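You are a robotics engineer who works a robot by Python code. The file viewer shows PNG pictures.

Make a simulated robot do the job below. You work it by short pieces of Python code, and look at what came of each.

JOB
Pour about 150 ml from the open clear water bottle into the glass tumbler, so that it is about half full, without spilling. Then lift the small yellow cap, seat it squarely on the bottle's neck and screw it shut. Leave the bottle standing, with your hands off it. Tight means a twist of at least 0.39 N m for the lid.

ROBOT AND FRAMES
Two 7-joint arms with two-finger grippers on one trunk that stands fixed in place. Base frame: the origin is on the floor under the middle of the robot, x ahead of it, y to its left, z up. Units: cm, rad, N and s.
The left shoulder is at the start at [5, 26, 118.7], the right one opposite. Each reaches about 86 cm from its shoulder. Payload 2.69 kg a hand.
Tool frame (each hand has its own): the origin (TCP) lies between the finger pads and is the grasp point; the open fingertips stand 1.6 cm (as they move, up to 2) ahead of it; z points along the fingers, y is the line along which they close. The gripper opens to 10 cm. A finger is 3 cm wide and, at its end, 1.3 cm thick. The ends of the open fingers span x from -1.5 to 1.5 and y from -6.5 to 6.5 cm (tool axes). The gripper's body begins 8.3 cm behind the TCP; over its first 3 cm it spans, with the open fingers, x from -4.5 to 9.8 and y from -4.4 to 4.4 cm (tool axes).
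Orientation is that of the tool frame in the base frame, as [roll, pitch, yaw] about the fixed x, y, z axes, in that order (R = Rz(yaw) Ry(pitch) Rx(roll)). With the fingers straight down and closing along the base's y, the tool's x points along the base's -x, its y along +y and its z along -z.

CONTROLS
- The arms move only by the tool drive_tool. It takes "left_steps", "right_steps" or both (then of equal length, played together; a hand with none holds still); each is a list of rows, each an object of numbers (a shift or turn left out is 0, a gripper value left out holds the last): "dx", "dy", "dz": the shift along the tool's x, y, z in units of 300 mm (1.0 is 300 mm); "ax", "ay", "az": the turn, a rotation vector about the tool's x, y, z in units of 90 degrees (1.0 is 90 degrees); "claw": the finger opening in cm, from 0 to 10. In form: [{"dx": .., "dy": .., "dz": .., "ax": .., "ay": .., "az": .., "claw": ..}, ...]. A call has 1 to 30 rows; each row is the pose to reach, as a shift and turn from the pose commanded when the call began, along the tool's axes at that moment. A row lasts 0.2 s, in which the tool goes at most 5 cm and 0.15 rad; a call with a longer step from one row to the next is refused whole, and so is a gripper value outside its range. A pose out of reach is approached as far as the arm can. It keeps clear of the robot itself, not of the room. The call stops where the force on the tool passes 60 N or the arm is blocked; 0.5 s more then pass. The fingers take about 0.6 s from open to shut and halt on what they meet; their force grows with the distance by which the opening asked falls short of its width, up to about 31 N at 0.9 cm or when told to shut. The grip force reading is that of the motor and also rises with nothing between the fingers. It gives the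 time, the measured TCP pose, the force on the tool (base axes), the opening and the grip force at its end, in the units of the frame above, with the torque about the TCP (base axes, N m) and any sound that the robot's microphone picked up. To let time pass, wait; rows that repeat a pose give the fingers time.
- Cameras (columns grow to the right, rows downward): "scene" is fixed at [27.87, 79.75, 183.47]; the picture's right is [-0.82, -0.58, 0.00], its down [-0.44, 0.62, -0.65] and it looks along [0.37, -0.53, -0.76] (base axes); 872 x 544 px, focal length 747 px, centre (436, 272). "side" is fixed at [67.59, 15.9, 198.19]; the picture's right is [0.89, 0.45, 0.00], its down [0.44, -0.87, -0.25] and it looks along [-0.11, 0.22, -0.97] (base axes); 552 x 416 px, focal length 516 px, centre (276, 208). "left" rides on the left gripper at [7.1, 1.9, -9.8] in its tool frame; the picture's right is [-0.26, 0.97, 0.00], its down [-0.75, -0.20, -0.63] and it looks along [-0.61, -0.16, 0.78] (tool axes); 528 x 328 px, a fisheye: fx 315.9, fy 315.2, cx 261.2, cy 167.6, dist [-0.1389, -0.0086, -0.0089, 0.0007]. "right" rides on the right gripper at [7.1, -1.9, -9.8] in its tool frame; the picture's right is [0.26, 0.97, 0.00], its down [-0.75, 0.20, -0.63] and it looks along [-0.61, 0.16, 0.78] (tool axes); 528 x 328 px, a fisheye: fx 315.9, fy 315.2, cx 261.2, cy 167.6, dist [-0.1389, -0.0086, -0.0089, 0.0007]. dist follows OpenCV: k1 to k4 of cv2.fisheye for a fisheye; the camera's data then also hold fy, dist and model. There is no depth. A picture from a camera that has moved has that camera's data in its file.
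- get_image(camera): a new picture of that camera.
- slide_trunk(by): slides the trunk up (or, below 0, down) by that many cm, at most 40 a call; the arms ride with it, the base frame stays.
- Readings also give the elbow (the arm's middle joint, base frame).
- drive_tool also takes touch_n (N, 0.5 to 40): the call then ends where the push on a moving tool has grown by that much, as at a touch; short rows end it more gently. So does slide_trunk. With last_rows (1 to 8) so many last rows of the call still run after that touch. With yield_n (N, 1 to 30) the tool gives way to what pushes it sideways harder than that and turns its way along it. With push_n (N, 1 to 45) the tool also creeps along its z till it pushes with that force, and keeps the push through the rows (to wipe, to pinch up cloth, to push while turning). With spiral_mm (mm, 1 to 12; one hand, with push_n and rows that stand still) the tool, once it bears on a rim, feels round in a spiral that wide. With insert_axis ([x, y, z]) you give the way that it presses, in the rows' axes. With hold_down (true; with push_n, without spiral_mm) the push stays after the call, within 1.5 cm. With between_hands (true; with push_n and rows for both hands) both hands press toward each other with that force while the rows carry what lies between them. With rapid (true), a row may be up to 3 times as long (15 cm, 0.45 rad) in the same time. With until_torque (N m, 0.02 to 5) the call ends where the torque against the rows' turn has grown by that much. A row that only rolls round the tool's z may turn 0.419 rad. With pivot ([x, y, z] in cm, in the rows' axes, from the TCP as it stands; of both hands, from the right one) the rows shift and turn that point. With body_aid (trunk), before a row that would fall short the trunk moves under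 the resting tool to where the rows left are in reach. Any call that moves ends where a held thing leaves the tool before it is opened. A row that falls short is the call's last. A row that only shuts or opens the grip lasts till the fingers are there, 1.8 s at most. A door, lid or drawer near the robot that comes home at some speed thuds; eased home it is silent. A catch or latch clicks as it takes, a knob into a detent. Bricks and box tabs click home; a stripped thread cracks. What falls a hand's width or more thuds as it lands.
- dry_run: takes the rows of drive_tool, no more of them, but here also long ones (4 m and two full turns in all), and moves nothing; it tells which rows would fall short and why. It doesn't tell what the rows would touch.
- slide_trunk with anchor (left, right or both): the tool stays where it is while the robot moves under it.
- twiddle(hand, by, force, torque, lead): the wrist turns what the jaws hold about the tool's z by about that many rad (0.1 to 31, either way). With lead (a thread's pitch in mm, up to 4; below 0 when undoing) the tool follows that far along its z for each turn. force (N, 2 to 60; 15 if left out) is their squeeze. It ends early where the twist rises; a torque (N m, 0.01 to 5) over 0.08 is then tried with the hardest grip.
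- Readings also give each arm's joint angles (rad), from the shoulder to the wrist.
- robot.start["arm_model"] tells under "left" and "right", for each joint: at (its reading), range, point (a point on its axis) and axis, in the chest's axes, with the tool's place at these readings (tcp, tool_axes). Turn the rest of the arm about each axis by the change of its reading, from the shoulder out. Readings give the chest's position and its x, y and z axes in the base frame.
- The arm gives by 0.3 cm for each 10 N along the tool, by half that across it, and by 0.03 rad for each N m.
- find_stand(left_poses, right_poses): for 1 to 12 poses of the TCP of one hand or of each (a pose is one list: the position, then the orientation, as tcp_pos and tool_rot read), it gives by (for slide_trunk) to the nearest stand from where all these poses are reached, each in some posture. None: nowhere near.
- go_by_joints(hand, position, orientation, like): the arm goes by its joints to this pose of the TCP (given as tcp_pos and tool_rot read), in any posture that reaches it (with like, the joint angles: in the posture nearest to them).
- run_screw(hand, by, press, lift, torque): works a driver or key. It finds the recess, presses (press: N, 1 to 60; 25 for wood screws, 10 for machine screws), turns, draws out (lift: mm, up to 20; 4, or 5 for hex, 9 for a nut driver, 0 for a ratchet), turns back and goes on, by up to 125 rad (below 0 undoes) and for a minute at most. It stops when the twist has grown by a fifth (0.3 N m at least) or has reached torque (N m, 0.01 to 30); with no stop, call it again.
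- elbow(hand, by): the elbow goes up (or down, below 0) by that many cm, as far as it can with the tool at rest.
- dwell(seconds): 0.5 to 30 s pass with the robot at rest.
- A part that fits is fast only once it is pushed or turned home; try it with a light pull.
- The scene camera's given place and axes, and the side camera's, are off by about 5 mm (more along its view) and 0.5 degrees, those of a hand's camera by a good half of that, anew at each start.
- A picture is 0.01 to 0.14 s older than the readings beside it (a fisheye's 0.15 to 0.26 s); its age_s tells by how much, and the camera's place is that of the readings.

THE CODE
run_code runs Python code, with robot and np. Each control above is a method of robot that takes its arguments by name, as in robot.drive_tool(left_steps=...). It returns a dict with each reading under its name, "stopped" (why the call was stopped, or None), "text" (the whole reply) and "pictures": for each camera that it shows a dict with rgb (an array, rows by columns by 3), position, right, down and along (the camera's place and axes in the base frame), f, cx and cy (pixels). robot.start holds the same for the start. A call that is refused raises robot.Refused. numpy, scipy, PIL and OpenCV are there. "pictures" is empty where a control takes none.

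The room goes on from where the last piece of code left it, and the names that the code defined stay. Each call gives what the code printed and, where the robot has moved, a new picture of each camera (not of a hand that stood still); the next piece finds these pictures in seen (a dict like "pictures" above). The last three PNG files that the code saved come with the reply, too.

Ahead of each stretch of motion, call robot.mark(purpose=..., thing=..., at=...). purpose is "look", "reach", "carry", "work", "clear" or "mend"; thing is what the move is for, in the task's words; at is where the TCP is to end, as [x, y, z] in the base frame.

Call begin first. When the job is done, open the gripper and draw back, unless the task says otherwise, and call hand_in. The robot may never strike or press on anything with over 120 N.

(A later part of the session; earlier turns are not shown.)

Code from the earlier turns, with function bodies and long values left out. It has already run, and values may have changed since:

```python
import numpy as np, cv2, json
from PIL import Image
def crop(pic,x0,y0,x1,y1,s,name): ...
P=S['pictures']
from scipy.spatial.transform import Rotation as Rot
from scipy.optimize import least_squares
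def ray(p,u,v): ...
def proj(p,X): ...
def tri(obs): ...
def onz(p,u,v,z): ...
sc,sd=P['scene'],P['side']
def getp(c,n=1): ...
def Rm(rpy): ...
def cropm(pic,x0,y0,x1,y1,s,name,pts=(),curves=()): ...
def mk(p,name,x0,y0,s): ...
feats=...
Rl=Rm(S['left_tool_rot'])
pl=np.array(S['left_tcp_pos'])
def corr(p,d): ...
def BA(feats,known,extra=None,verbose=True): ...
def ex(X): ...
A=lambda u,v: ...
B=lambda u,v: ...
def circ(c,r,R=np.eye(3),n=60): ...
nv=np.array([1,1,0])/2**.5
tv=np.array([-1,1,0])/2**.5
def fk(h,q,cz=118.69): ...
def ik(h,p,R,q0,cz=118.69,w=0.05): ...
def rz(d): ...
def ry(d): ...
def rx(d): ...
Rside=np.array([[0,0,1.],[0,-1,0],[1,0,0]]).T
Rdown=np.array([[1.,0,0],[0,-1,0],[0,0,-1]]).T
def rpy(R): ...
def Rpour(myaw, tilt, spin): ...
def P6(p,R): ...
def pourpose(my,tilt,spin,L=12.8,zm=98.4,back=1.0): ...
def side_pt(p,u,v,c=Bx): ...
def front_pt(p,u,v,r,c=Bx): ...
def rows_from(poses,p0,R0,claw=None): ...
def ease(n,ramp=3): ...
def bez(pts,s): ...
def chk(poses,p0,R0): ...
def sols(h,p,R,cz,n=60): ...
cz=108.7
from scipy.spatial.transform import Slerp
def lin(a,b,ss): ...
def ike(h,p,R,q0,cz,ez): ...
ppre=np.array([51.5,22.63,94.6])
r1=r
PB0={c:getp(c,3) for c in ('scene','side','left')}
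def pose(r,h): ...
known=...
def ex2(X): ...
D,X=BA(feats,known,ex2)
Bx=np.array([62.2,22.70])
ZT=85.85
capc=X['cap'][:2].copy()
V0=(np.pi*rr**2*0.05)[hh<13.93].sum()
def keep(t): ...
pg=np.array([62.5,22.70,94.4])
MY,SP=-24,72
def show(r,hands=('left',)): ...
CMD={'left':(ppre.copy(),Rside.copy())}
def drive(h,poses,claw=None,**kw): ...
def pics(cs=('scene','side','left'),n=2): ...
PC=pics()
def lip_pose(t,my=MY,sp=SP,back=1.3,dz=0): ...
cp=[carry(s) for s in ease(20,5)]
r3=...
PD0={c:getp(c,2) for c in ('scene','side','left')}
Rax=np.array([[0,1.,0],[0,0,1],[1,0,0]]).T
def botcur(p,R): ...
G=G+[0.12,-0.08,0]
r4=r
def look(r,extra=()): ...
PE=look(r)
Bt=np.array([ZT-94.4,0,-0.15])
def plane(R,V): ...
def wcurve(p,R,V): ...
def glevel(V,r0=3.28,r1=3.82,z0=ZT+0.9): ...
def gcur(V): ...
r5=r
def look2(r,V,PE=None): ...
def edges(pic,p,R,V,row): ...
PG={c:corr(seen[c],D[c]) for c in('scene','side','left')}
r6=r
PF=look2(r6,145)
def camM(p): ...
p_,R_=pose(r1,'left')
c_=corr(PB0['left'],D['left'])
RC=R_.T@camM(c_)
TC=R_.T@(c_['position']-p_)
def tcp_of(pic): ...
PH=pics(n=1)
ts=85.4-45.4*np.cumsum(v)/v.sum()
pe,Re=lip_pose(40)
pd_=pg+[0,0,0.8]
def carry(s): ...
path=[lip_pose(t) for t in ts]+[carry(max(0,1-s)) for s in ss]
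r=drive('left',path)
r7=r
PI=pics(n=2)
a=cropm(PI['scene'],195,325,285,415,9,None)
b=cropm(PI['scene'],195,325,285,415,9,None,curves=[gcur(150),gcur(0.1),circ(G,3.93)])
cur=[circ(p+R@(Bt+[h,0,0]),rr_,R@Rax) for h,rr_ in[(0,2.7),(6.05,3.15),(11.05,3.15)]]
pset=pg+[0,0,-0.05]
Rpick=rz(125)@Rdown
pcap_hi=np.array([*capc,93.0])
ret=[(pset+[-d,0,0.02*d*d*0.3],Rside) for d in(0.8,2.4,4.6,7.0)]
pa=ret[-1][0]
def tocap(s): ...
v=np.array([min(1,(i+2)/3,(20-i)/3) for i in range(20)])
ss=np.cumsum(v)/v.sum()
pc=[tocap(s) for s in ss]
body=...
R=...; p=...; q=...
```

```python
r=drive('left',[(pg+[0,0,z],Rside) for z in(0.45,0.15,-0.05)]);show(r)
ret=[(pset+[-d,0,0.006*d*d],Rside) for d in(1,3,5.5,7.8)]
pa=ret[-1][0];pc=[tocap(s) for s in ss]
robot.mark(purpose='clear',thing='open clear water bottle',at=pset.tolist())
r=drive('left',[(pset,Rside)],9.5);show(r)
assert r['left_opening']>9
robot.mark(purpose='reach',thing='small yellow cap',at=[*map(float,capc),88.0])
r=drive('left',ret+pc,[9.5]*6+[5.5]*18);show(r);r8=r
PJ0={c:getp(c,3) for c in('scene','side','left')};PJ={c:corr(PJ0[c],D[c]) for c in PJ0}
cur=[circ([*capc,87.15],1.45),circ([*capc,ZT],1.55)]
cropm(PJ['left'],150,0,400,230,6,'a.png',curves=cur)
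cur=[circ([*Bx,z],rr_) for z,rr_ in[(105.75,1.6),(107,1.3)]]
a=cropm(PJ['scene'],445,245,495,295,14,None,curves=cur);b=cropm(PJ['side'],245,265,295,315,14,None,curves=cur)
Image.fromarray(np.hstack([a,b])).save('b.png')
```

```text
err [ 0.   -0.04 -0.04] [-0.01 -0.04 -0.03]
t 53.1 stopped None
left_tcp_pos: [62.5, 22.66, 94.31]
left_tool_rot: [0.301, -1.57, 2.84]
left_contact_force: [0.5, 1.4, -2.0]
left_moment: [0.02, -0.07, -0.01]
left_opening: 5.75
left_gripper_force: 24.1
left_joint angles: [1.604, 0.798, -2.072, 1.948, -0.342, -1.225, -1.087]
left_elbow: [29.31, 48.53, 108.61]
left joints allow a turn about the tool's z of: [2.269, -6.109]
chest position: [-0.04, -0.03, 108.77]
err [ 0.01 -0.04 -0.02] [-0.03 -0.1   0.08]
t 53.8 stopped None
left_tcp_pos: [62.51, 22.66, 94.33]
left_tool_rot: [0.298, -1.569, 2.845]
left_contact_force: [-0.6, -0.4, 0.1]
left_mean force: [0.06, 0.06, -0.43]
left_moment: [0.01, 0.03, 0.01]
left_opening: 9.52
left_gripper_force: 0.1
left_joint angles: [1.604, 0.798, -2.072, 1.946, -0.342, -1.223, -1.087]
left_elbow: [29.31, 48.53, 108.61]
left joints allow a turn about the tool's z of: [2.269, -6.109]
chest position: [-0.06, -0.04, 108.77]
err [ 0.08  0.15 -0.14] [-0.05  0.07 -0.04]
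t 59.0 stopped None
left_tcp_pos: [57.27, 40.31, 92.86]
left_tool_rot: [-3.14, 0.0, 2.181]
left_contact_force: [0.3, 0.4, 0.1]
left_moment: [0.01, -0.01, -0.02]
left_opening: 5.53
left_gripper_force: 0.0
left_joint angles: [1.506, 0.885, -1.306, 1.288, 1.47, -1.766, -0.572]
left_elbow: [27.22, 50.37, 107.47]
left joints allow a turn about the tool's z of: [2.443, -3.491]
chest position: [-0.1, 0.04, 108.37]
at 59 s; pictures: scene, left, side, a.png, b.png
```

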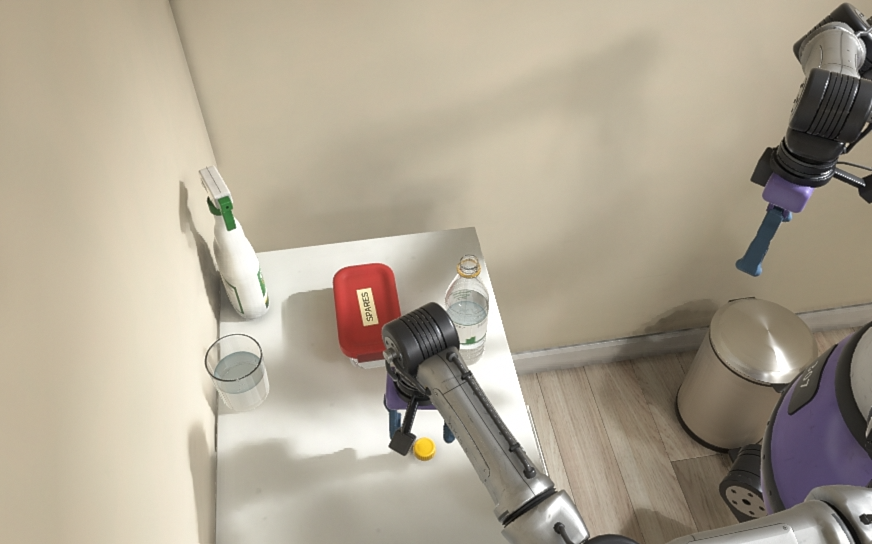

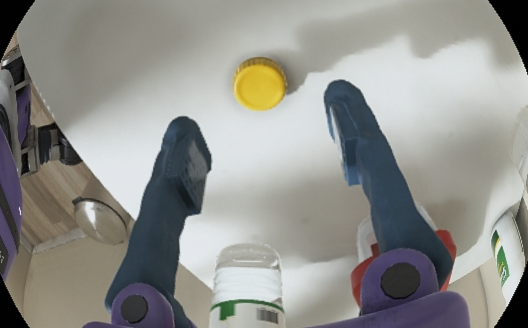

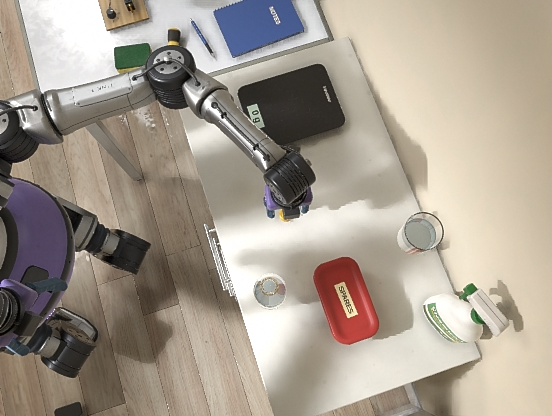

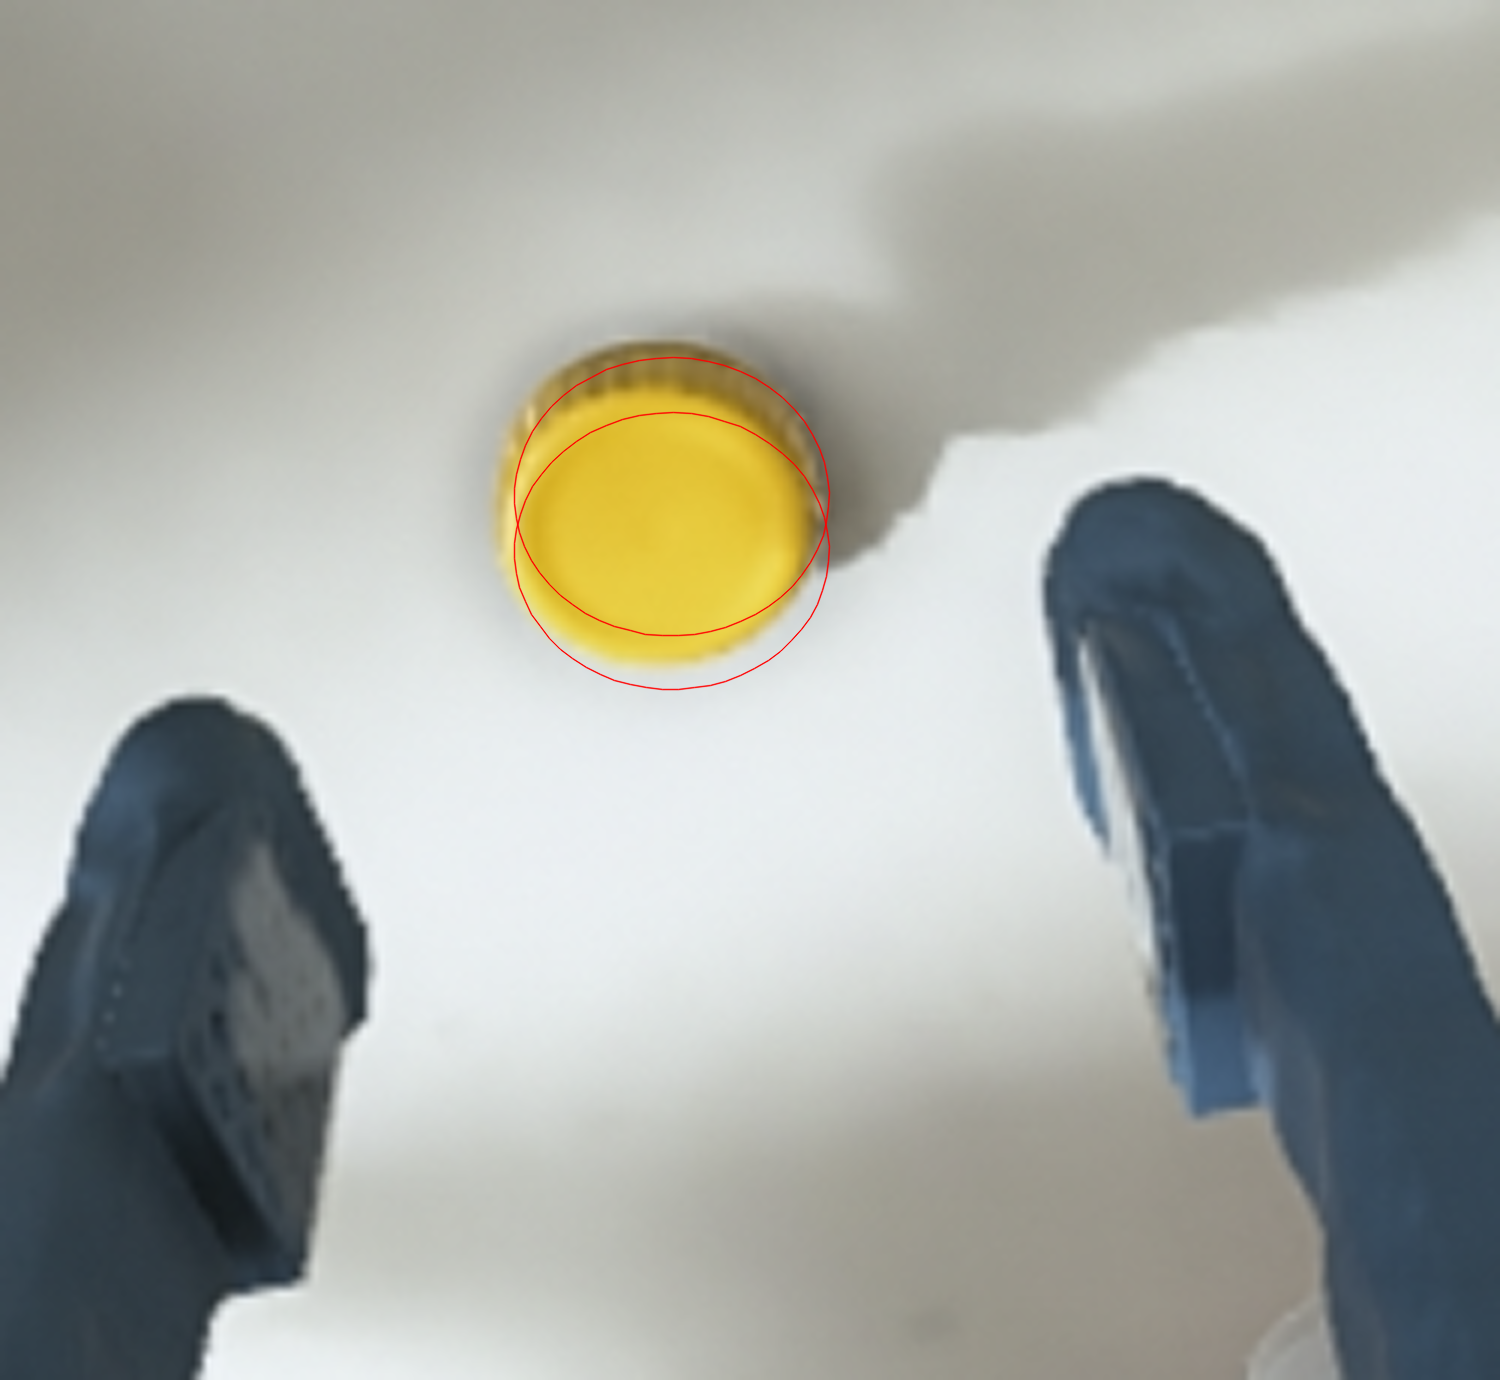

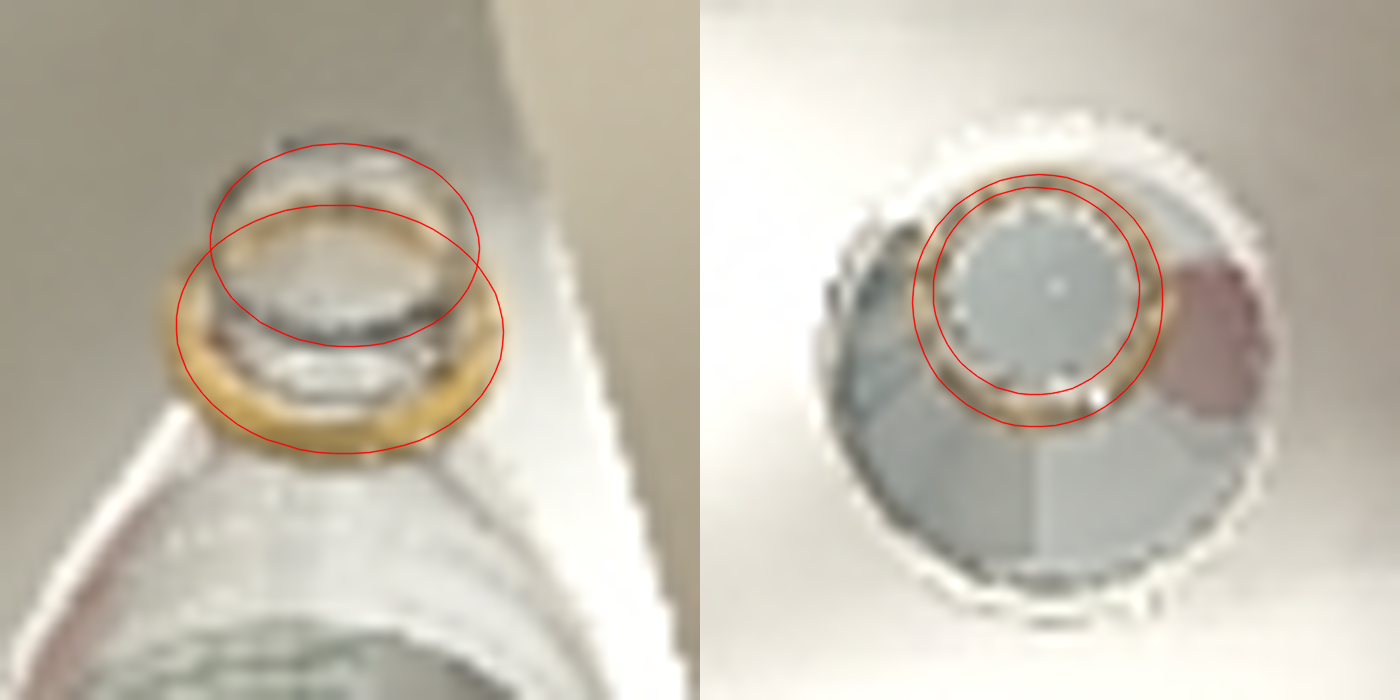

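```python
Mn=Rl.T@camM(P['left']);Mn2=pose(r1,'left')[1].T@camM(PB0['left']);Mn3=pose(r8,'left')[1].T@camM(PJ0['left'])
Mn=Rot.from_matrix([Mn,Mn2,Mn3]).mean().as_matrix();Tn=np.array([7.1,1.9,-9.8])
print(Rl.T@(P['left']['position']-pl),Mn.T.round(4))
Tn=Rl.T@(P['left']['position']-pl);Mn=Rot.from_matrix(Rl.T@camM(P['left'])).as_matrix()
def repose(pic,poses):
    Rc=Rot.from_matrix(camM(pic)@Mn.T).as_matrix();poses=list(poses)+[(pic['position']-Rc@Tn,Rc)]
    p=np.mean([a[0] for a in poses],0);R=Rot.from_matrix([a[1] for a in poses]).mean().as_matrix()
    print([np.round(a[0]-p,2).tolist() for a in poses])
    q=dict(pic);q['position']=p+R@Tn;q['right'],q['down'],q['along']=(R@Mn).T;q['tcp']=(p,R);return q
Lb=repose(PB0['left'],[(ppre,Rside),pose(r1,'left')]);Lj=repose(PJ0['left'],[CMD['left'],pose(r8,'left')])
Ld=repose(PD0['left'],[cp[-1],pose(r3,'left')])
L3=mk(Lb,'left',70,0,4);L4=mk(Lj,'left',150,0,6)
# rim centre in the pouring picture by a circle fit
rim=[(355,3),(265,110),(218,300),(262,475),(400,600),(600,652),(800,600),(930,490),(972,340),(930,170),(780,5)]
cd=corr(Ld,D['left']);q=np.array([onz(cd,360+u/7-.5,v/7-.5,G[2])[:2] for u,v in rim])
s=least_squares(lambda c:np.linalg.norm(q-c[:2],axis=1)-c[2],[85,48,4]);print('rim',s.x,s.fun.round(2))
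uv=proj(cd,[*s.x[:2],G[2]])[0]
feats['cap']=feats['cap'][:3]+[L3(106,886,.6),L4(661,524,.6)]
feats['tNR']=feats['tNR'][:3]+[L3(1488,266,.8)]
feats['grim']=feats['grim'][:2]+[L3(161,258,.8),('left',Ld,*uv,.5)]
feats['labtop'][0]=L3(732,139,.6);feats['labbot'][0]=L3(805,382,.6)
def ex3(X): return ex2(X)+[(X['ring'][1]-22.70)/.07,(X['cap'][2]-X['tNR'][2]-1.3)/.12]
D,X=BA(feats,known,ex3)
for yaw in(20,30,40):
    Rh=rz(yaw)@Rside
    for d in(10,0):
        ph_=np.array([*Bx,94.4])-d*Rh[:,2]
        q,e=ike('right',ph_,Rh,np.array([1.4,-0.08,-1.8,1.2,-0.6,-0.6,-0.9]),cz,103);print(yaw,d,q.round(2),fk('right',q,cz)[2][3].round())
```

```text
[ 6.90563536  1.72387208 -9.9728113 ] [[-2.577e-01  9.662e-01  1.000e-04]
 [-7.514e-01 -2.004e-01 -6.287e-01]
 [-6.074e-01 -1.621e-01  7.777e-01]]
[[-0.08, 0.07, -0.11], [0.01, 0.06, -0.06], [0.07, -0.13, 0.17]]
[[-0.04, -0.17, 0.17], [0.04, -0.02, 0.03], [0.0, 0.19, -0.19]]
[[-0.14, 0.05, -0.01], [-0.09, -0.0, -0.04], [0.22, -0.04, 0.05]]
rim [84.75890092 47.84992662  3.94318455] [ 0.07  0.04 -0.07 -0.01 -0.02  0.02 -0.02  0.02  0.03  0.05 -0.12]
cost 20.50227786320464 147 66
scene [ 0.3806  0.018   0.0752 -0.0046  0.     -0.0056]
side [-0.2233  0.3316 -0.4692 -0.0025 -0.0032  0.0018]
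left [ 0.0341  0.147  -0.1845 -0.0036  0.0026 -0.0041]
right [-7.800e-03 -1.840e-02  8.088e-01 -1.500e-03  6.000e-04  3.600e-03]
cap [57.15 40.14 86.96] [0.07 0.06 0.1 ] [('scene', [0.2, 0.1]), ('side', [-0.3, -0.4]), ('left', [0.1, 0.0]), ('left', [0.4, -0.2]), ('left', [0.3, 0.1])]
ring [ 62.18  22.74 105.7 ] [0.09 0.04 0.11] [('scene', [0.2, -0.3]), ('side', [-0.1, -0.0]), ('left', [-0.3, 0.0]), ('right', [-0.6, -0.2])]
mouth [ 62.18  22.74 106.94] [0.09 0.04 0.11] [('scene', [0.1, 0.4]), ('side', [0.1, 0.3]), ('left', [-0.0, 1.0]), ('right', [0.0, -0.5])]
water [62.18 22.72 99.69] [0.09 0.05 0.12] [('scene', [-0.2, -0.3]), ('side', [-0.1, -0.9]), ('left', [-0.1, -0.2]), ('right', [0.3, -0.2])]
label [76.6  28.39 92.14] [0.14 0.09 0.19] [('scene', [-0.0, -0.0]), ('side', [0.0, -0.1]), ('left', [-0.1, -0.0])]
tNR [75.78 -0.65 85.68] [0.18 0.13 0.12] [('scene', [-0.3, 0.3]), ('left', [0.0, 0.4]), ('right', [0.4, 0.3]), ('left', [1.2, -0.2])]
disp [40.67 57.54 87.83] [0.12 0.16 0.2 ] [('side', [-0.3, -0.0]), ('left', [0.1, -0.0]), ('right', [-0.2, 0.4])]
T [44.59 53.84 87.89] [0.12 0.15 0.2 ] [('side', [0.5, -0.2]), ('left', [-0.3, -0.4]), ('right', [-0.4, -0.1])]
logo [53.01 70.14 87.8 ] [0.15 0.2  0.21] [('side', [-0.2, 0.0]), ('left', [-0.2, -0.2]), ('right', [0.4, 0.7])]
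notes [28.75 91.06 75.42] [0.22 0.51 0.6 ] [('side', [0.0, 0.1]), ('left', [0.6, 0.0]), ('right', [0.2, -0.4])]
tFL [51.03 87.49 85.72] [0.17 0.24 0.15] [('side', [0.4, 0.1]), ('left', [-0.4, -0.5])]
grim [84.88 47.94 94.72] [0.13 0.09 0.13] [('scene', [-0.1, 0.1]), ('side', [-0.2, 0.0]), ('left', [0.7, -0.3]), ('left', [-0.6, 0.2])]
labtop [62.18 22.73 96.68] [0.09 0.05 0.1 ] [('left', [-0.2, 0.1]), ('side', [0.1, 0.3])]
labbot [62.18 22.73 91.71] [0.09 0.05 0.11] [('left', [-0.5, 0.1]), ('side', [0.0, 0.3])]
k scene [ 0.3 -0.1]
k scene [0.3 0.8]
k side [-0.3  0.6]
k side [ 0.4 -0.2]
k side [-1.   0.5]
k scene [-0.  -2.1]
k scene [-0.1 -0.6]
k side [0.3 1. ]
k side [0.7 0. ]
20 10 [ 1.41 -0.17 -1.86  1.52 -0.2  -1.39 -1.3 ] [ 37. -18. 103.]
20 0 [ 1.4  -0.3  -1.84  1.06 -0.19 -1.06 -1.26] [ 35. -14. 103.]
30 10 [ 1.41 -0.02 -1.85  1.62 -0.29 -1.18 -1.29] [ 37. -23. 103.]
30 0 [ 1.41 -0.21 -1.83  1.14 -0.28 -0.88 -1.22] [ 36. -17. 103.]
40 10 [ 1.41  0.11 -1.83  1.66 -0.39 -0.92 -1.24] [ 38. -28. 103.]
40 0 [ 1.41 -0.13 -1.82  1.17 -0.41 -0.67 -1.13] [ 37. -20. 103.]
at 59 s; pictures: none, as the robot has not moved
```

```python
for pic,(p,R) in((P['left'],(pl,Rl)),(PB0['left'],(ppre,Rside)),(PJ0['left'],CMD['left']),(PD0['left'],cp[-1])): print((R.T@(pic['position']-p)).round(2))
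Tn=np.array([7.1,1.9,-9.8])
La=repose(P['left'],[(pl,Rl),(np.array([24.65,28.48,127.41]),Rl)])
Lb=repose(PB0['left'],[(ppre,Rside),pose(r1,'left')]);Lj=repose(PJ0['left'],[CMD['left'],pose(r8,'left')]);Ld=repose(PD0['left'],[cp[-1],pose(r3,'left')])
def swap(o):
    if o[0]!='left': return o
    best=min((La,Lb,Lj,Ld),key=lambda L:np.linalg.norm(L['position']-o[1]['position']));return (o[0],best,*o[2:])
feats={k:[swap(o) for o in v] for k,v in feats.items()}
Lt=dict(Lj);Lt['position']=Tn.copy();Lt['right'],Lt['down'],Lt['along']=Mn.T
# pivot discs
im=PC['left']['rgb'].astype(float);discs=[]
for (u,v,w) in((133,309,20),(400,280,26)):
    sub=im[v-w:v+w,u-w:u+w];m=((sub[...,2]-sub[...,1]<12)&(sub.sum(2)<200)).astype(np.uint8)
    n,lab,st,cen=cv2.connectedComponentsWithStats(m);k=lab[w,w];discs.append(cen[k]+[u-w,v-w]);print(st[k],discs[-1])
for nm,d in zip(('dA','dB'),discs):
    o,dd=ray(Lt,*d);q=o+dd*(1.2-o[0])/dd[0];print(q)
    fake=dict(sd);fake['position']=q-100*sd['along']
    feats[nm]=[('left',Lt,*d,.7),('side',fake,276,208,0.01)]
def ex4(X): return ex3(X)+list((X['dA']-X['dB']*[1,-1,1])/.01)+[(X['dA'][0]-1.3)/.4]
D,X=BA(feats,known,ex4)
```

```text
[ 6.91  1.72 -9.97]
[ 7.18  1.89 -9.84]
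[ 7.2   1.96 -9.6 ]
[ 7.26  1.87 -9.8 ]
[[-0.09, 0.07, -0.06], [-0.01, 0.03, -0.05], [0.1, -0.1, 0.11]]
[[-0.02, 0.01, -0.05], [0.07, -0.0, 0.0], [-0.05, -0.01, 0.04]]
[[-0.03, -0.09, 0.11], [0.05, 0.07, -0.03], [-0.02, 0.02, -0.08]]
[[-0.03, 0.04, -0.01], [0.02, -0.01, -0.03], [0.02, -0.03, 0.04]]
[  8   6  27  29 596] [133.86744966 308.94966443]
[   7    9   39   36 1110] [400.18018018 280.64324324]
[ 1.2        -3.09089575 -6.96389929]
[ 1.2         3.33958524 -6.99371916]
cost 22.26591476012442 159 72
scene [ 3.758e-01  1.170e-02  5.740e-02 -4.600e-03  1.000e-04 -5.500e-03]
side [-0.2267  0.3336 -0.4739 -0.0024 -0.0032  0.0017]
left [-0.0741  0.3213 -0.1882 -0.0038  0.0032 -0.0041]
right [-5.400e-03 -1.380e-02  8.068e-01 -1.600e-03  7.000e-04  3.600e-03]
cap [57.14 40.15 86.98] [0.06 0.06 0.09] [('scene', [0.3, 0.1]), ('side', [-0.3, -0.5]), ('left', [0.2, -0.0]), ('left', [0.3, -0.1]), ('left', [0.5, 0.4])]
ring [ 62.18  22.74 105.72] [0.08 0.04 0.11] [('scene', [0.2, -0.3]), ('side', [-0.1, -0.0]), ('left', [-0.3, 0.0]), ('right', [-0.6, -0.2])]
mouth [ 62.18  22.74 106.95] [0.09 0.04 0.1 ] [('scene', [0.1, 0.4]), ('side', [0.1, 0.3]), ('left', [0.0, 1.0]), ('right', [0.0, -0.5])]
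water [62.18 22.72 99.71] [0.09 0.05 0.12] [('scene', [-0.2, -0.3]), ('side', [-0.1, -0.9]), ('left', [-0.0, -0.2]), ('right', [0.3, -0.2])]
label [76.6  28.4  92.16] [0.14 0.09 0.19] [('scene', [-0.0, -0.0]), ('side', [0.0, -0.1]), ('left', [-0.1, -0.0])]
tNR [75.77 -0.64 85.71] [0.18 0.12 0.11] [('scene', [-0.3, 0.3]), ('left', [-0.0, 0.4]), ('right', [0.4, 0.4]), ('left', [1.2, -0.1])]
disp [40.67 57.53 87.85] [0.12 0.16 0.2 ] [('side', [-0.3, -0.0]), ('left', [0.1, -0.1]), ('right', [-0.2, 0.4])]
T [44.59 53.84 87.91] [0.12 0.15 0.2 ] [('side', [0.5, -0.2]), ('left', [-0.2, -0.4]), ('right', [-0.4, -0.1])]
logo [53.01 70.14 87.82] [0.15 0.2  0.21] [('side', [-0.2, 0.0]), ('left', [-0.2, -0.2]), ('right', [0.4, 0.7])]
notes [28.75 91.06 75.44] [0.22 0.51 0.6 ] [('side', [0.0, 0.1]), ('left', [0.6, 0.1]), ('right', [0.2, -0.4])]
tFL [51.03 87.49 85.75] [0.17 0.24 0.15] [('side', [0.4, 0.0]), ('left', [-0.4, -0.5])]
grim [84.88 47.95 94.74] [0.13 0.08 0.12] [('scene', [-0.1, 0.1]), ('side', [-0.2, 0.0]), ('left', [0.6, -0.3]), ('left', [-0.6, 0.3])]
labtop [62.18 22.74 96.7 ] [0.09 0.05 0.1 ] [('left', [-0.1, 0.0]), ('side', [0.1, 0.3])]
labbot [62.18 22.73 91.74] [0.09 0.05 0.11] [('left', [-0.4, 0.1]), ('side', [0.0, 0.3])]
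dA [ 0.9  -3.31 -7.27] [0.21 0.11 0.13] [('left', [-0.1, 0.1]), ('side', [0.9, -2.3])]
dB [ 0.9   3.31 -7.27] [0.21 0.11 0.13] [('left', [-0.1, -0.1]), ('side', [1.3, -3.2])]
k scene [ 0.2 -0.1]
k scene [0.3 0.9]
k side [-0.2  0.6]
k side [ 0.5 -0.2]
k side [-1.   0.5]
k scene [-0.  -2.1]
k scene [-0.1 -0.6]
k side [0.3 1. ]
k side [0.7 0.1]
at 59 s; pictures: none, as the robot has not moved
```

```python
Bx=np.array([62.22,22.73]);capc=X['cap'][:2].copy();ZT=85.72
Rh=rz(35)@Rside;phold=np.array([*Bx,94.3])+0.2*Rh[:,2];prh=phold-11*Rh[:,2]
qR=np.array(r8['right_joint angles'])
qh,e=ike('right',prh,Rh,np.array([1.4,-0.08,-1.8,1.6,-0.4,-0.9,-1.2]),cz,105);print(qh.round(2),prh)
for s in np.linspace(0,1,14):
    p,R,pts=fk('right',qR*(1-s)+qh*s,cz);W=p+body@R.T
    print(round(s,2),p.round(),R[:,2].round(2),'wr',pts[5].round(),'el',pts[3].round(),'el t',(pts[3]@tv).round(),'clr',(np.linalg.norm(W[:,:2]-Bx,axis=1).min()-3.2).round(1),'minz',W[:,2].min().round(1),'max n',(W@nv).max().round(1))
```

```text
[ 1.48  0.04 -1.91  1.68 -0.31 -1.1  -1.2 ] [53.37315792 16.53537449 94.3       ]
0.0 [ 31.   1. 113.] [ 0. -0. -1.] wr [ 31.   1. 134.] el [ 34. -29. 124.] el t -45.0 clr 29.1 minz 111.8 max n 28.1
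0.08 [ 30.   5. 111.] [-0.14  0.17 -0.98] wr [ 32.   2. 131.] el [ 35. -29. 122.] el t -45.0 clr 27.4 minz 108.4 max n 30.4
0.15 [ 29.   9. 110.] [-0.26  0.33 -0.91] wr [ 34.   3. 128.] el [ 36. -29. 121.] el t -45.0 clr 26.0 minz 106.0 max n 32.8
0.23 [ 28.  13. 109.] [-0.35  0.49 -0.8 ] wr [ 35.   3. 126.] el [ 36. -28. 120.] el t -46.0 clr 24.9 minz 104.5 max n 35.4
0.31 [ 28.  17. 109.] [-0.4   0.63 -0.66] wr [ 36.   4. 123.] el [ 37. -28. 118.] el t -46.0 clr 23.8 minz 103.8 max n 38.3
0.38 [ 29.  20. 109.] [-0.39  0.76 -0.51] wr [ 37.   4. 119.] el [ 37. -28. 117.] el t -46.0 clr 22.8 minz 103.7 max n 41.4
0.46 [ 31.  23. 109.] [-0.33  0.87 -0.36] wr [ 38.   5. 116.] el [ 37. -27. 115.] el t -46.0 clr 21.9 minz 103.9 max n 44.6
0.54 [ 34.  24. 109.] [-0.22  0.95 -0.22] wr [ 38.   5. 113.] el [ 38. -27. 114.] el t -46.0 clr 20.0 minz 103.9 max n 47.7
0.62 [ 37.  26. 108.] [-0.07  0.99 -0.11] wr [ 39.   5. 110.] el [ 38. -27. 112.] el t -46.0 clr 16.1 minz 102.0 max n 50.4
0.69 [ 41.  26. 106.] [ 0.11  0.99 -0.03] wr [ 39.   5. 107.] el [ 38. -26. 111.] el t -46.0 clr 11.9 minz 99.3 max n 52.5
0.77 [ 45.  25. 104.] [0.3  0.95 0.02] wr [ 38.   5. 104.] el [ 38. -26. 109.] el t -45.0 clr 7.7 minz 96.3 max n 53.6
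0.85 [ 48.  23. 101.] [0.5  0.87 0.03] wr [ 38.   5. 100.] el [ 38. -26. 108.] el t -45.0 clr 4.4 minz 93.1 max n 53.6
0.92 [51. 20. 98.] [0.67 0.74 0.02] wr [37.  5. 97.] el [ 38. -26. 106.] el t -45.0 clr 4.5 minz 89.9 max n 52.4
1.0 [53. 17. 94.] [ 0.82  0.57 -0.  ] wr [37.  5. 94.] el [ 38. -25. 105.] el t -45.0 clr 7.3 minz 86.8 max n 52.1
at 59 s; pictures: none, as the robot has not moved
```

```python
robot.mark(purpose='reach',thing='water bottle, to hold it for the cap',at=phold.tolist())
r=robot.go_by_joints(hand='right',position=prh.tolist(),orientation=[np.pi,-np.pi/2,float(np.radians(35))],like=qh.tolist());show(r,('left','right'));r9=r
CMD['right']=(prh.copy(),Rh.copy());print((pose(r,'right')[1]-Rh).round(3))
PK0={c:getp(c,3) for c in('scene','side','right')};PK={c:corr(PK0[c],D[c]) for c in PK0}
print(Rh.T@(PK0['right']['position']-prh))
cur=[circ([*Bx,z],rr_) for z,rr_ in[(ZT,2.7),(91.85,3.15),(96.9,3.15)]]+[circ([*capc,87.0],1.45),circ([*capc,ZT],1.55)]
cropm(PK['right'],20,0,410,260,4,'a.png',curves=cur)
p,R=CMD['right']
pts=[p+R@[sx,sy,1.0] for sx in(-1.1,1.1) for sy in(-5.8,5.8)]
a=cropm(PK['scene'],440,270,560,390,7,None,pts);b=cropm(PK['side'],190,260,310,380,7,None,pts)
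Image.fromarray(np.hstack([a,b])).save('c.png')
```

```text
t 63.2 stopped None
left_tcp_pos: [57.15, 40.11, 92.91]
left_tool_rot: [3.141, 0.0, 2.181]
left_contact_force: [0.7, -0.2, 0.5]
left_moment: [0.01, -0.01, -0.05]
left_opening: 5.53
left_gripper_force: 0.1
left_joint angles: [1.506, 0.887, -1.304, 1.295, 1.47, -1.766, -0.569]
left_elbow: [27.47, 50.37, 107.45]
right_tcp_pos: [53.33, 16.42, 94.26]
right_tool_rot: [1.207, -1.566, 2.548]
right_contact_force: [-0.3, -0.3, 0.5]
right_moment: [0.03, 0.0, 0.03]
right_opening: 10.02
right_gripper_force: 0.0
right_joint angles: [1.452, 0.054, -1.878, 1.684, -0.323, -1.084, -1.239]
right_elbow: [37.81, -25.8, 103.89]
chest position: [-0.1, 0.03, 108.38]
[[-0.004  0.002 -0.001]
 [ 0.003  0.001  0.002]
 [-0.     0.004  0.002]]
[ 6.98       -1.70851085 -9.80672198]
at 63 s; pictures: scene, right, side, a.png, c.png
```

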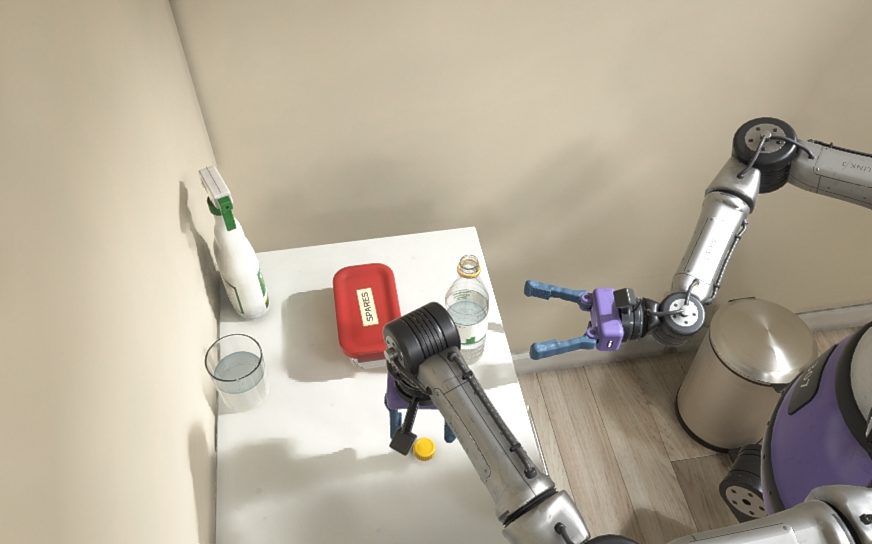

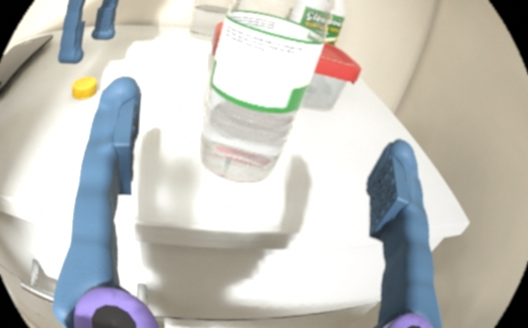

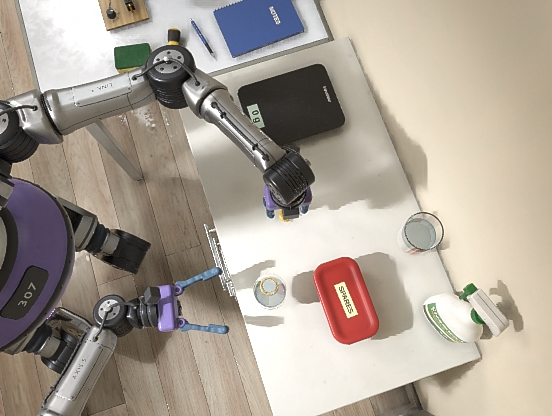

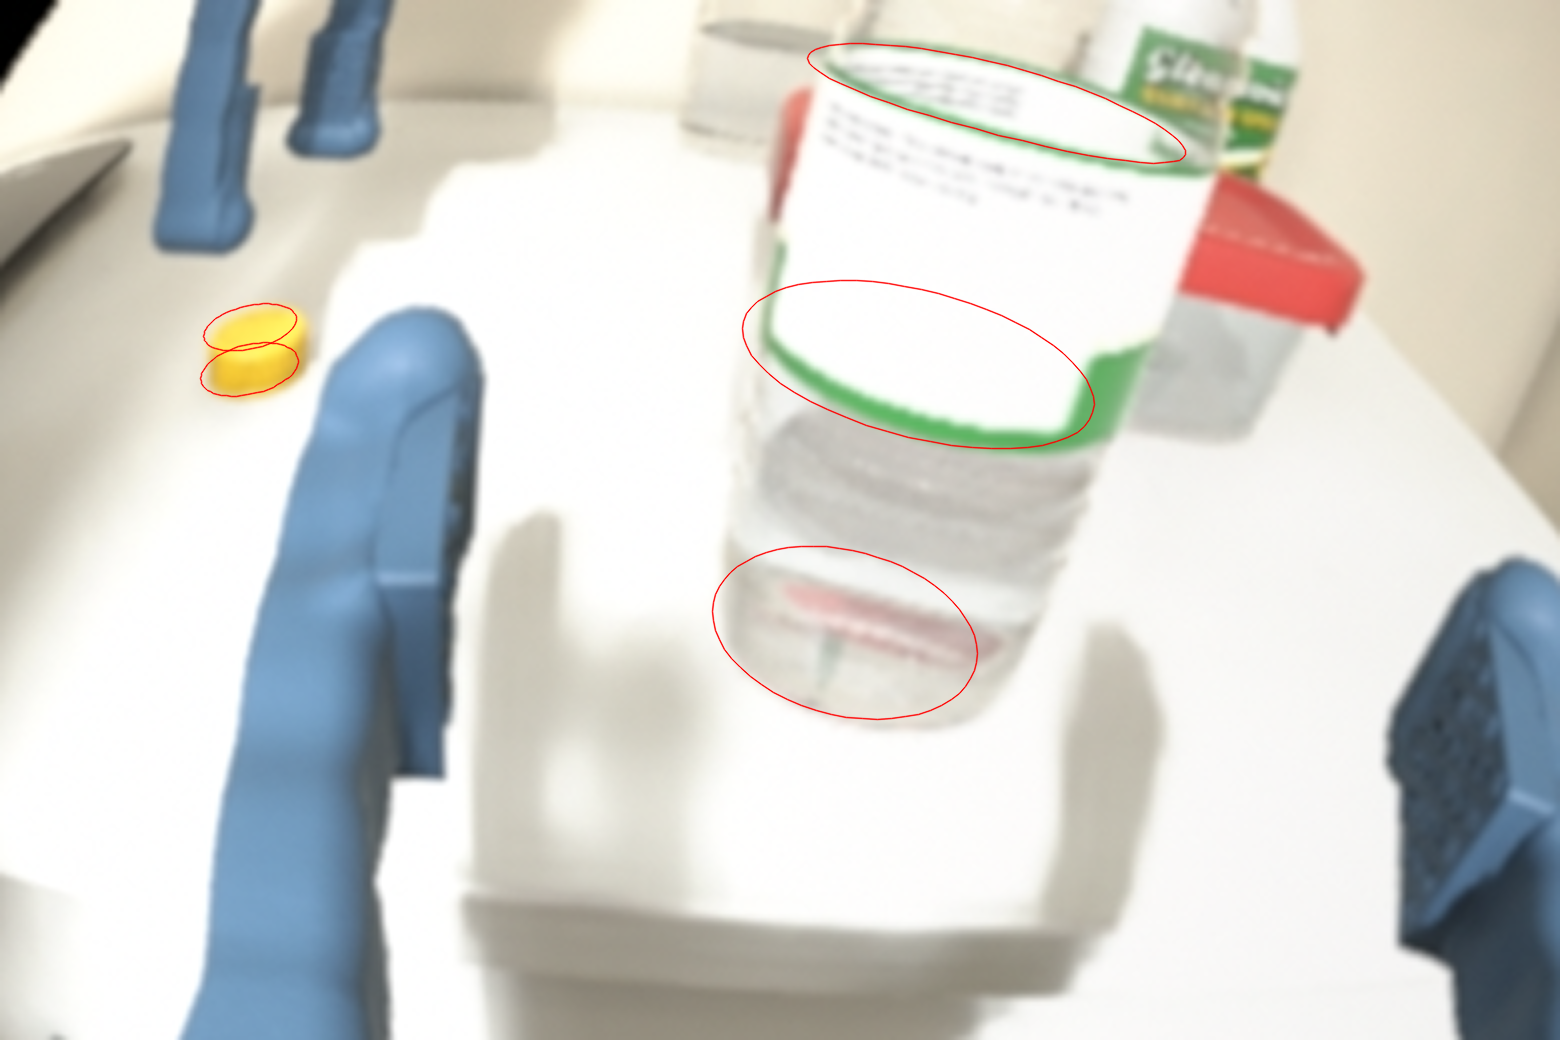

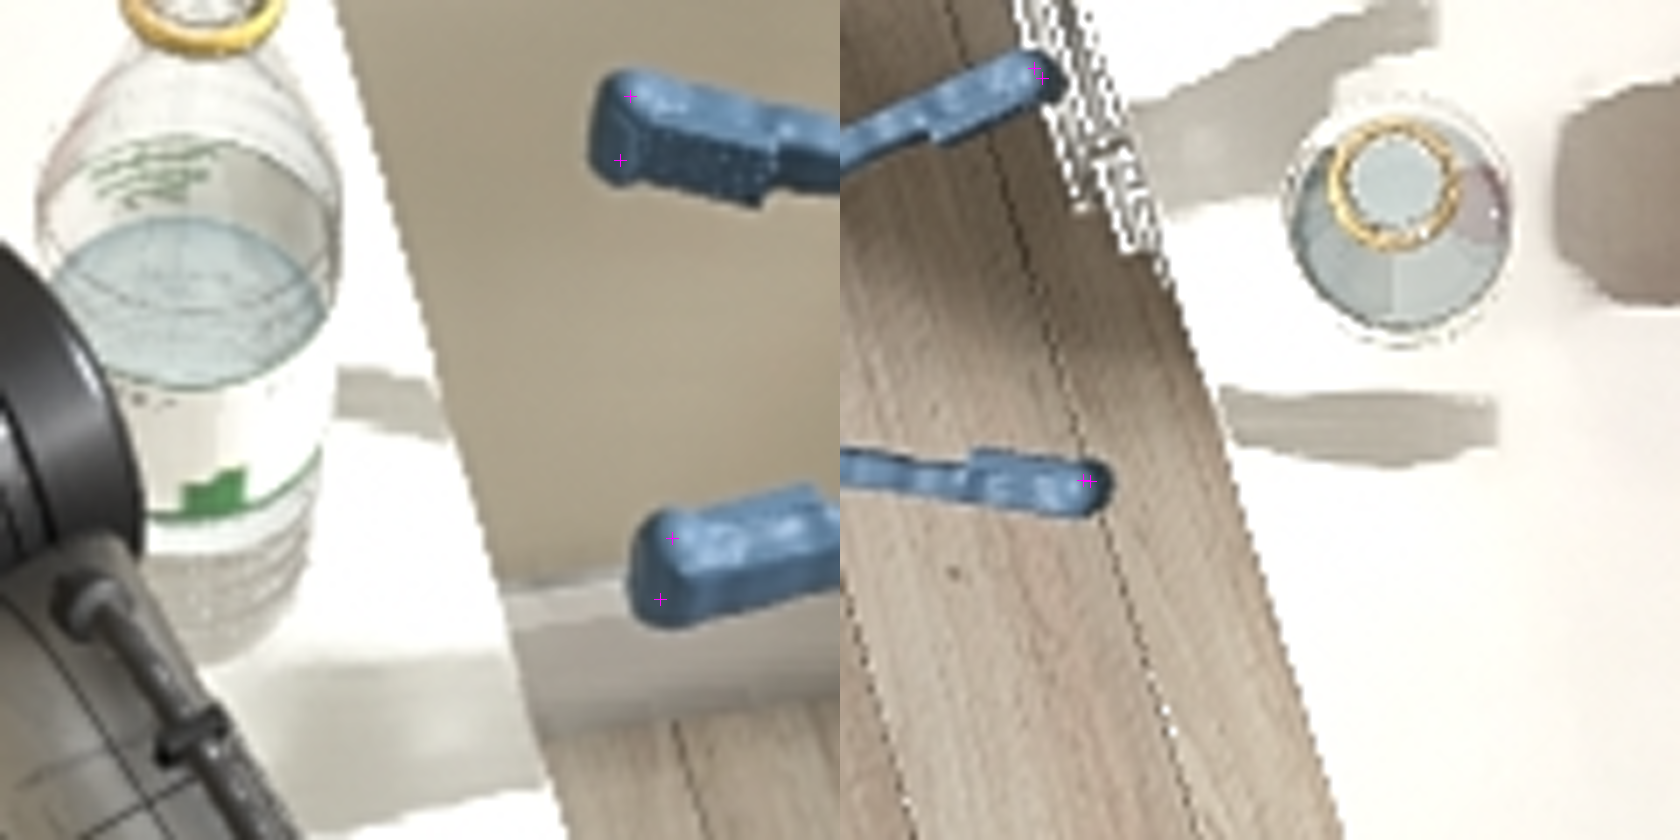

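```python
def drive2(Lp,Lc,Rp,Rc,**kw):
    r=robot.drive_tool(left_steps=rows_from(Lp,*CMD['left'],Lc),right_steps=rows_from(Rp,*CMD['right'],Rc),**kw)
    for h,ps in(('left',Lp),('right',Rp)):
        CMD[h]=(np.array(ps[-1][0],float),ps[-1][1]) if not r['stopped'] else pose(r,h)
        p,R=pose(r,h);print(h,'err',(p-ps[-1][0]).round(2),np.degrees(Rot.from_matrix(R@ps[-1][1].T).as_rotvec()).round(2))
    return r
robot.mark(purpose='reach',thing='small yellow cap (left hand) and water bottle (right hand)',at=[*map(float,capc),87.8])
Lp=lin(CMD['left'],(np.array([*capc,88.15]),Rpick),ease(10,3))
Rp=lin(CMD['right'],(phold,Rh),ease(7,2))+[(phold,Rh)]*3
r=drive2(Lp,4.3,Rp,[10]*7+[8.2,6.8,4.6]);show(r,('left','right'));r10=r
PL0={c:getp(c,2) for c in('scene','side','left','right')}
Ll=corr(repose(PL0['left'],[CMD['left'],pose(r,'left')]),D['left'])
cur=[circ([*capc,86.95],1.47),circ([*capc,ZT],1.55)]
cropm(Ll,150,60,400,270,6,'a.png',curves=cur,pts=[[*capc,86.98]])
cur=[circ([*Bx,z],rr_) for z,rr_ in[(105.72,1.6),(107,1.3)]]
a=cropm(corr(PL0['scene'],D['scene']),445,245,495,295,14,None,curves=cur);b=cropm(corr(PL0['side'],D['side']),245,265,295,315,14,None,curves=cur)
Image.fromarray(np.hstack([a,b])).save('b.png')
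```

```text
left err [-0.05 -0.07  0.12] [ 0.02 -0.03 -0.04]
right err [ 0.13 -0.1   0.18] [0.33 0.01 0.16]
t 65.7 stopped None
left_tcp_pos: [57.09, 40.08, 88.27]
left_tool_rot: [3.141, 0.0, 2.181]
left_contact_force: [-0.7, -0.2, -0.5]
left_moment: [-0.04, 0.02, 0.02]
left_opening: 4.34
left_gripper_force: 0.1
left_joint angles: [1.421, 0.894, -1.314, 1.309, 1.442, -1.681, -0.567]
left_elbow: [26.97, 50.11, 105.48]
right_tcp_pos: [62.51, 22.74, 94.48]
right_tool_rot: [-0.976, -1.565, -1.552]
right_contact_force: [-0.2, 1.6, 1.9]
right_moment: [-0.01, 0.01, 0.02]
right_opening: 5.72
right_gripper_force: 31.0
right_joint angles: [1.436, -0.169, -1.847, 1.154, -0.33, -0.773, -1.152]
right_elbow: [36.71, -18.62, 103.21]
left joints allow a turn about the tool's z of: [2.443, -3.491]
right joints allow a turn about the tool's z of: [2.269, -2.443]
chest position: [0.0, -0.02, 108.29]
[[-0.0, 0.03, -0.1], [-0.05, -0.04, 0.02], [0.05, 0.01, 0.08]]
at 66 s; pictures: scene, right, left, side, a.png, b.png
```

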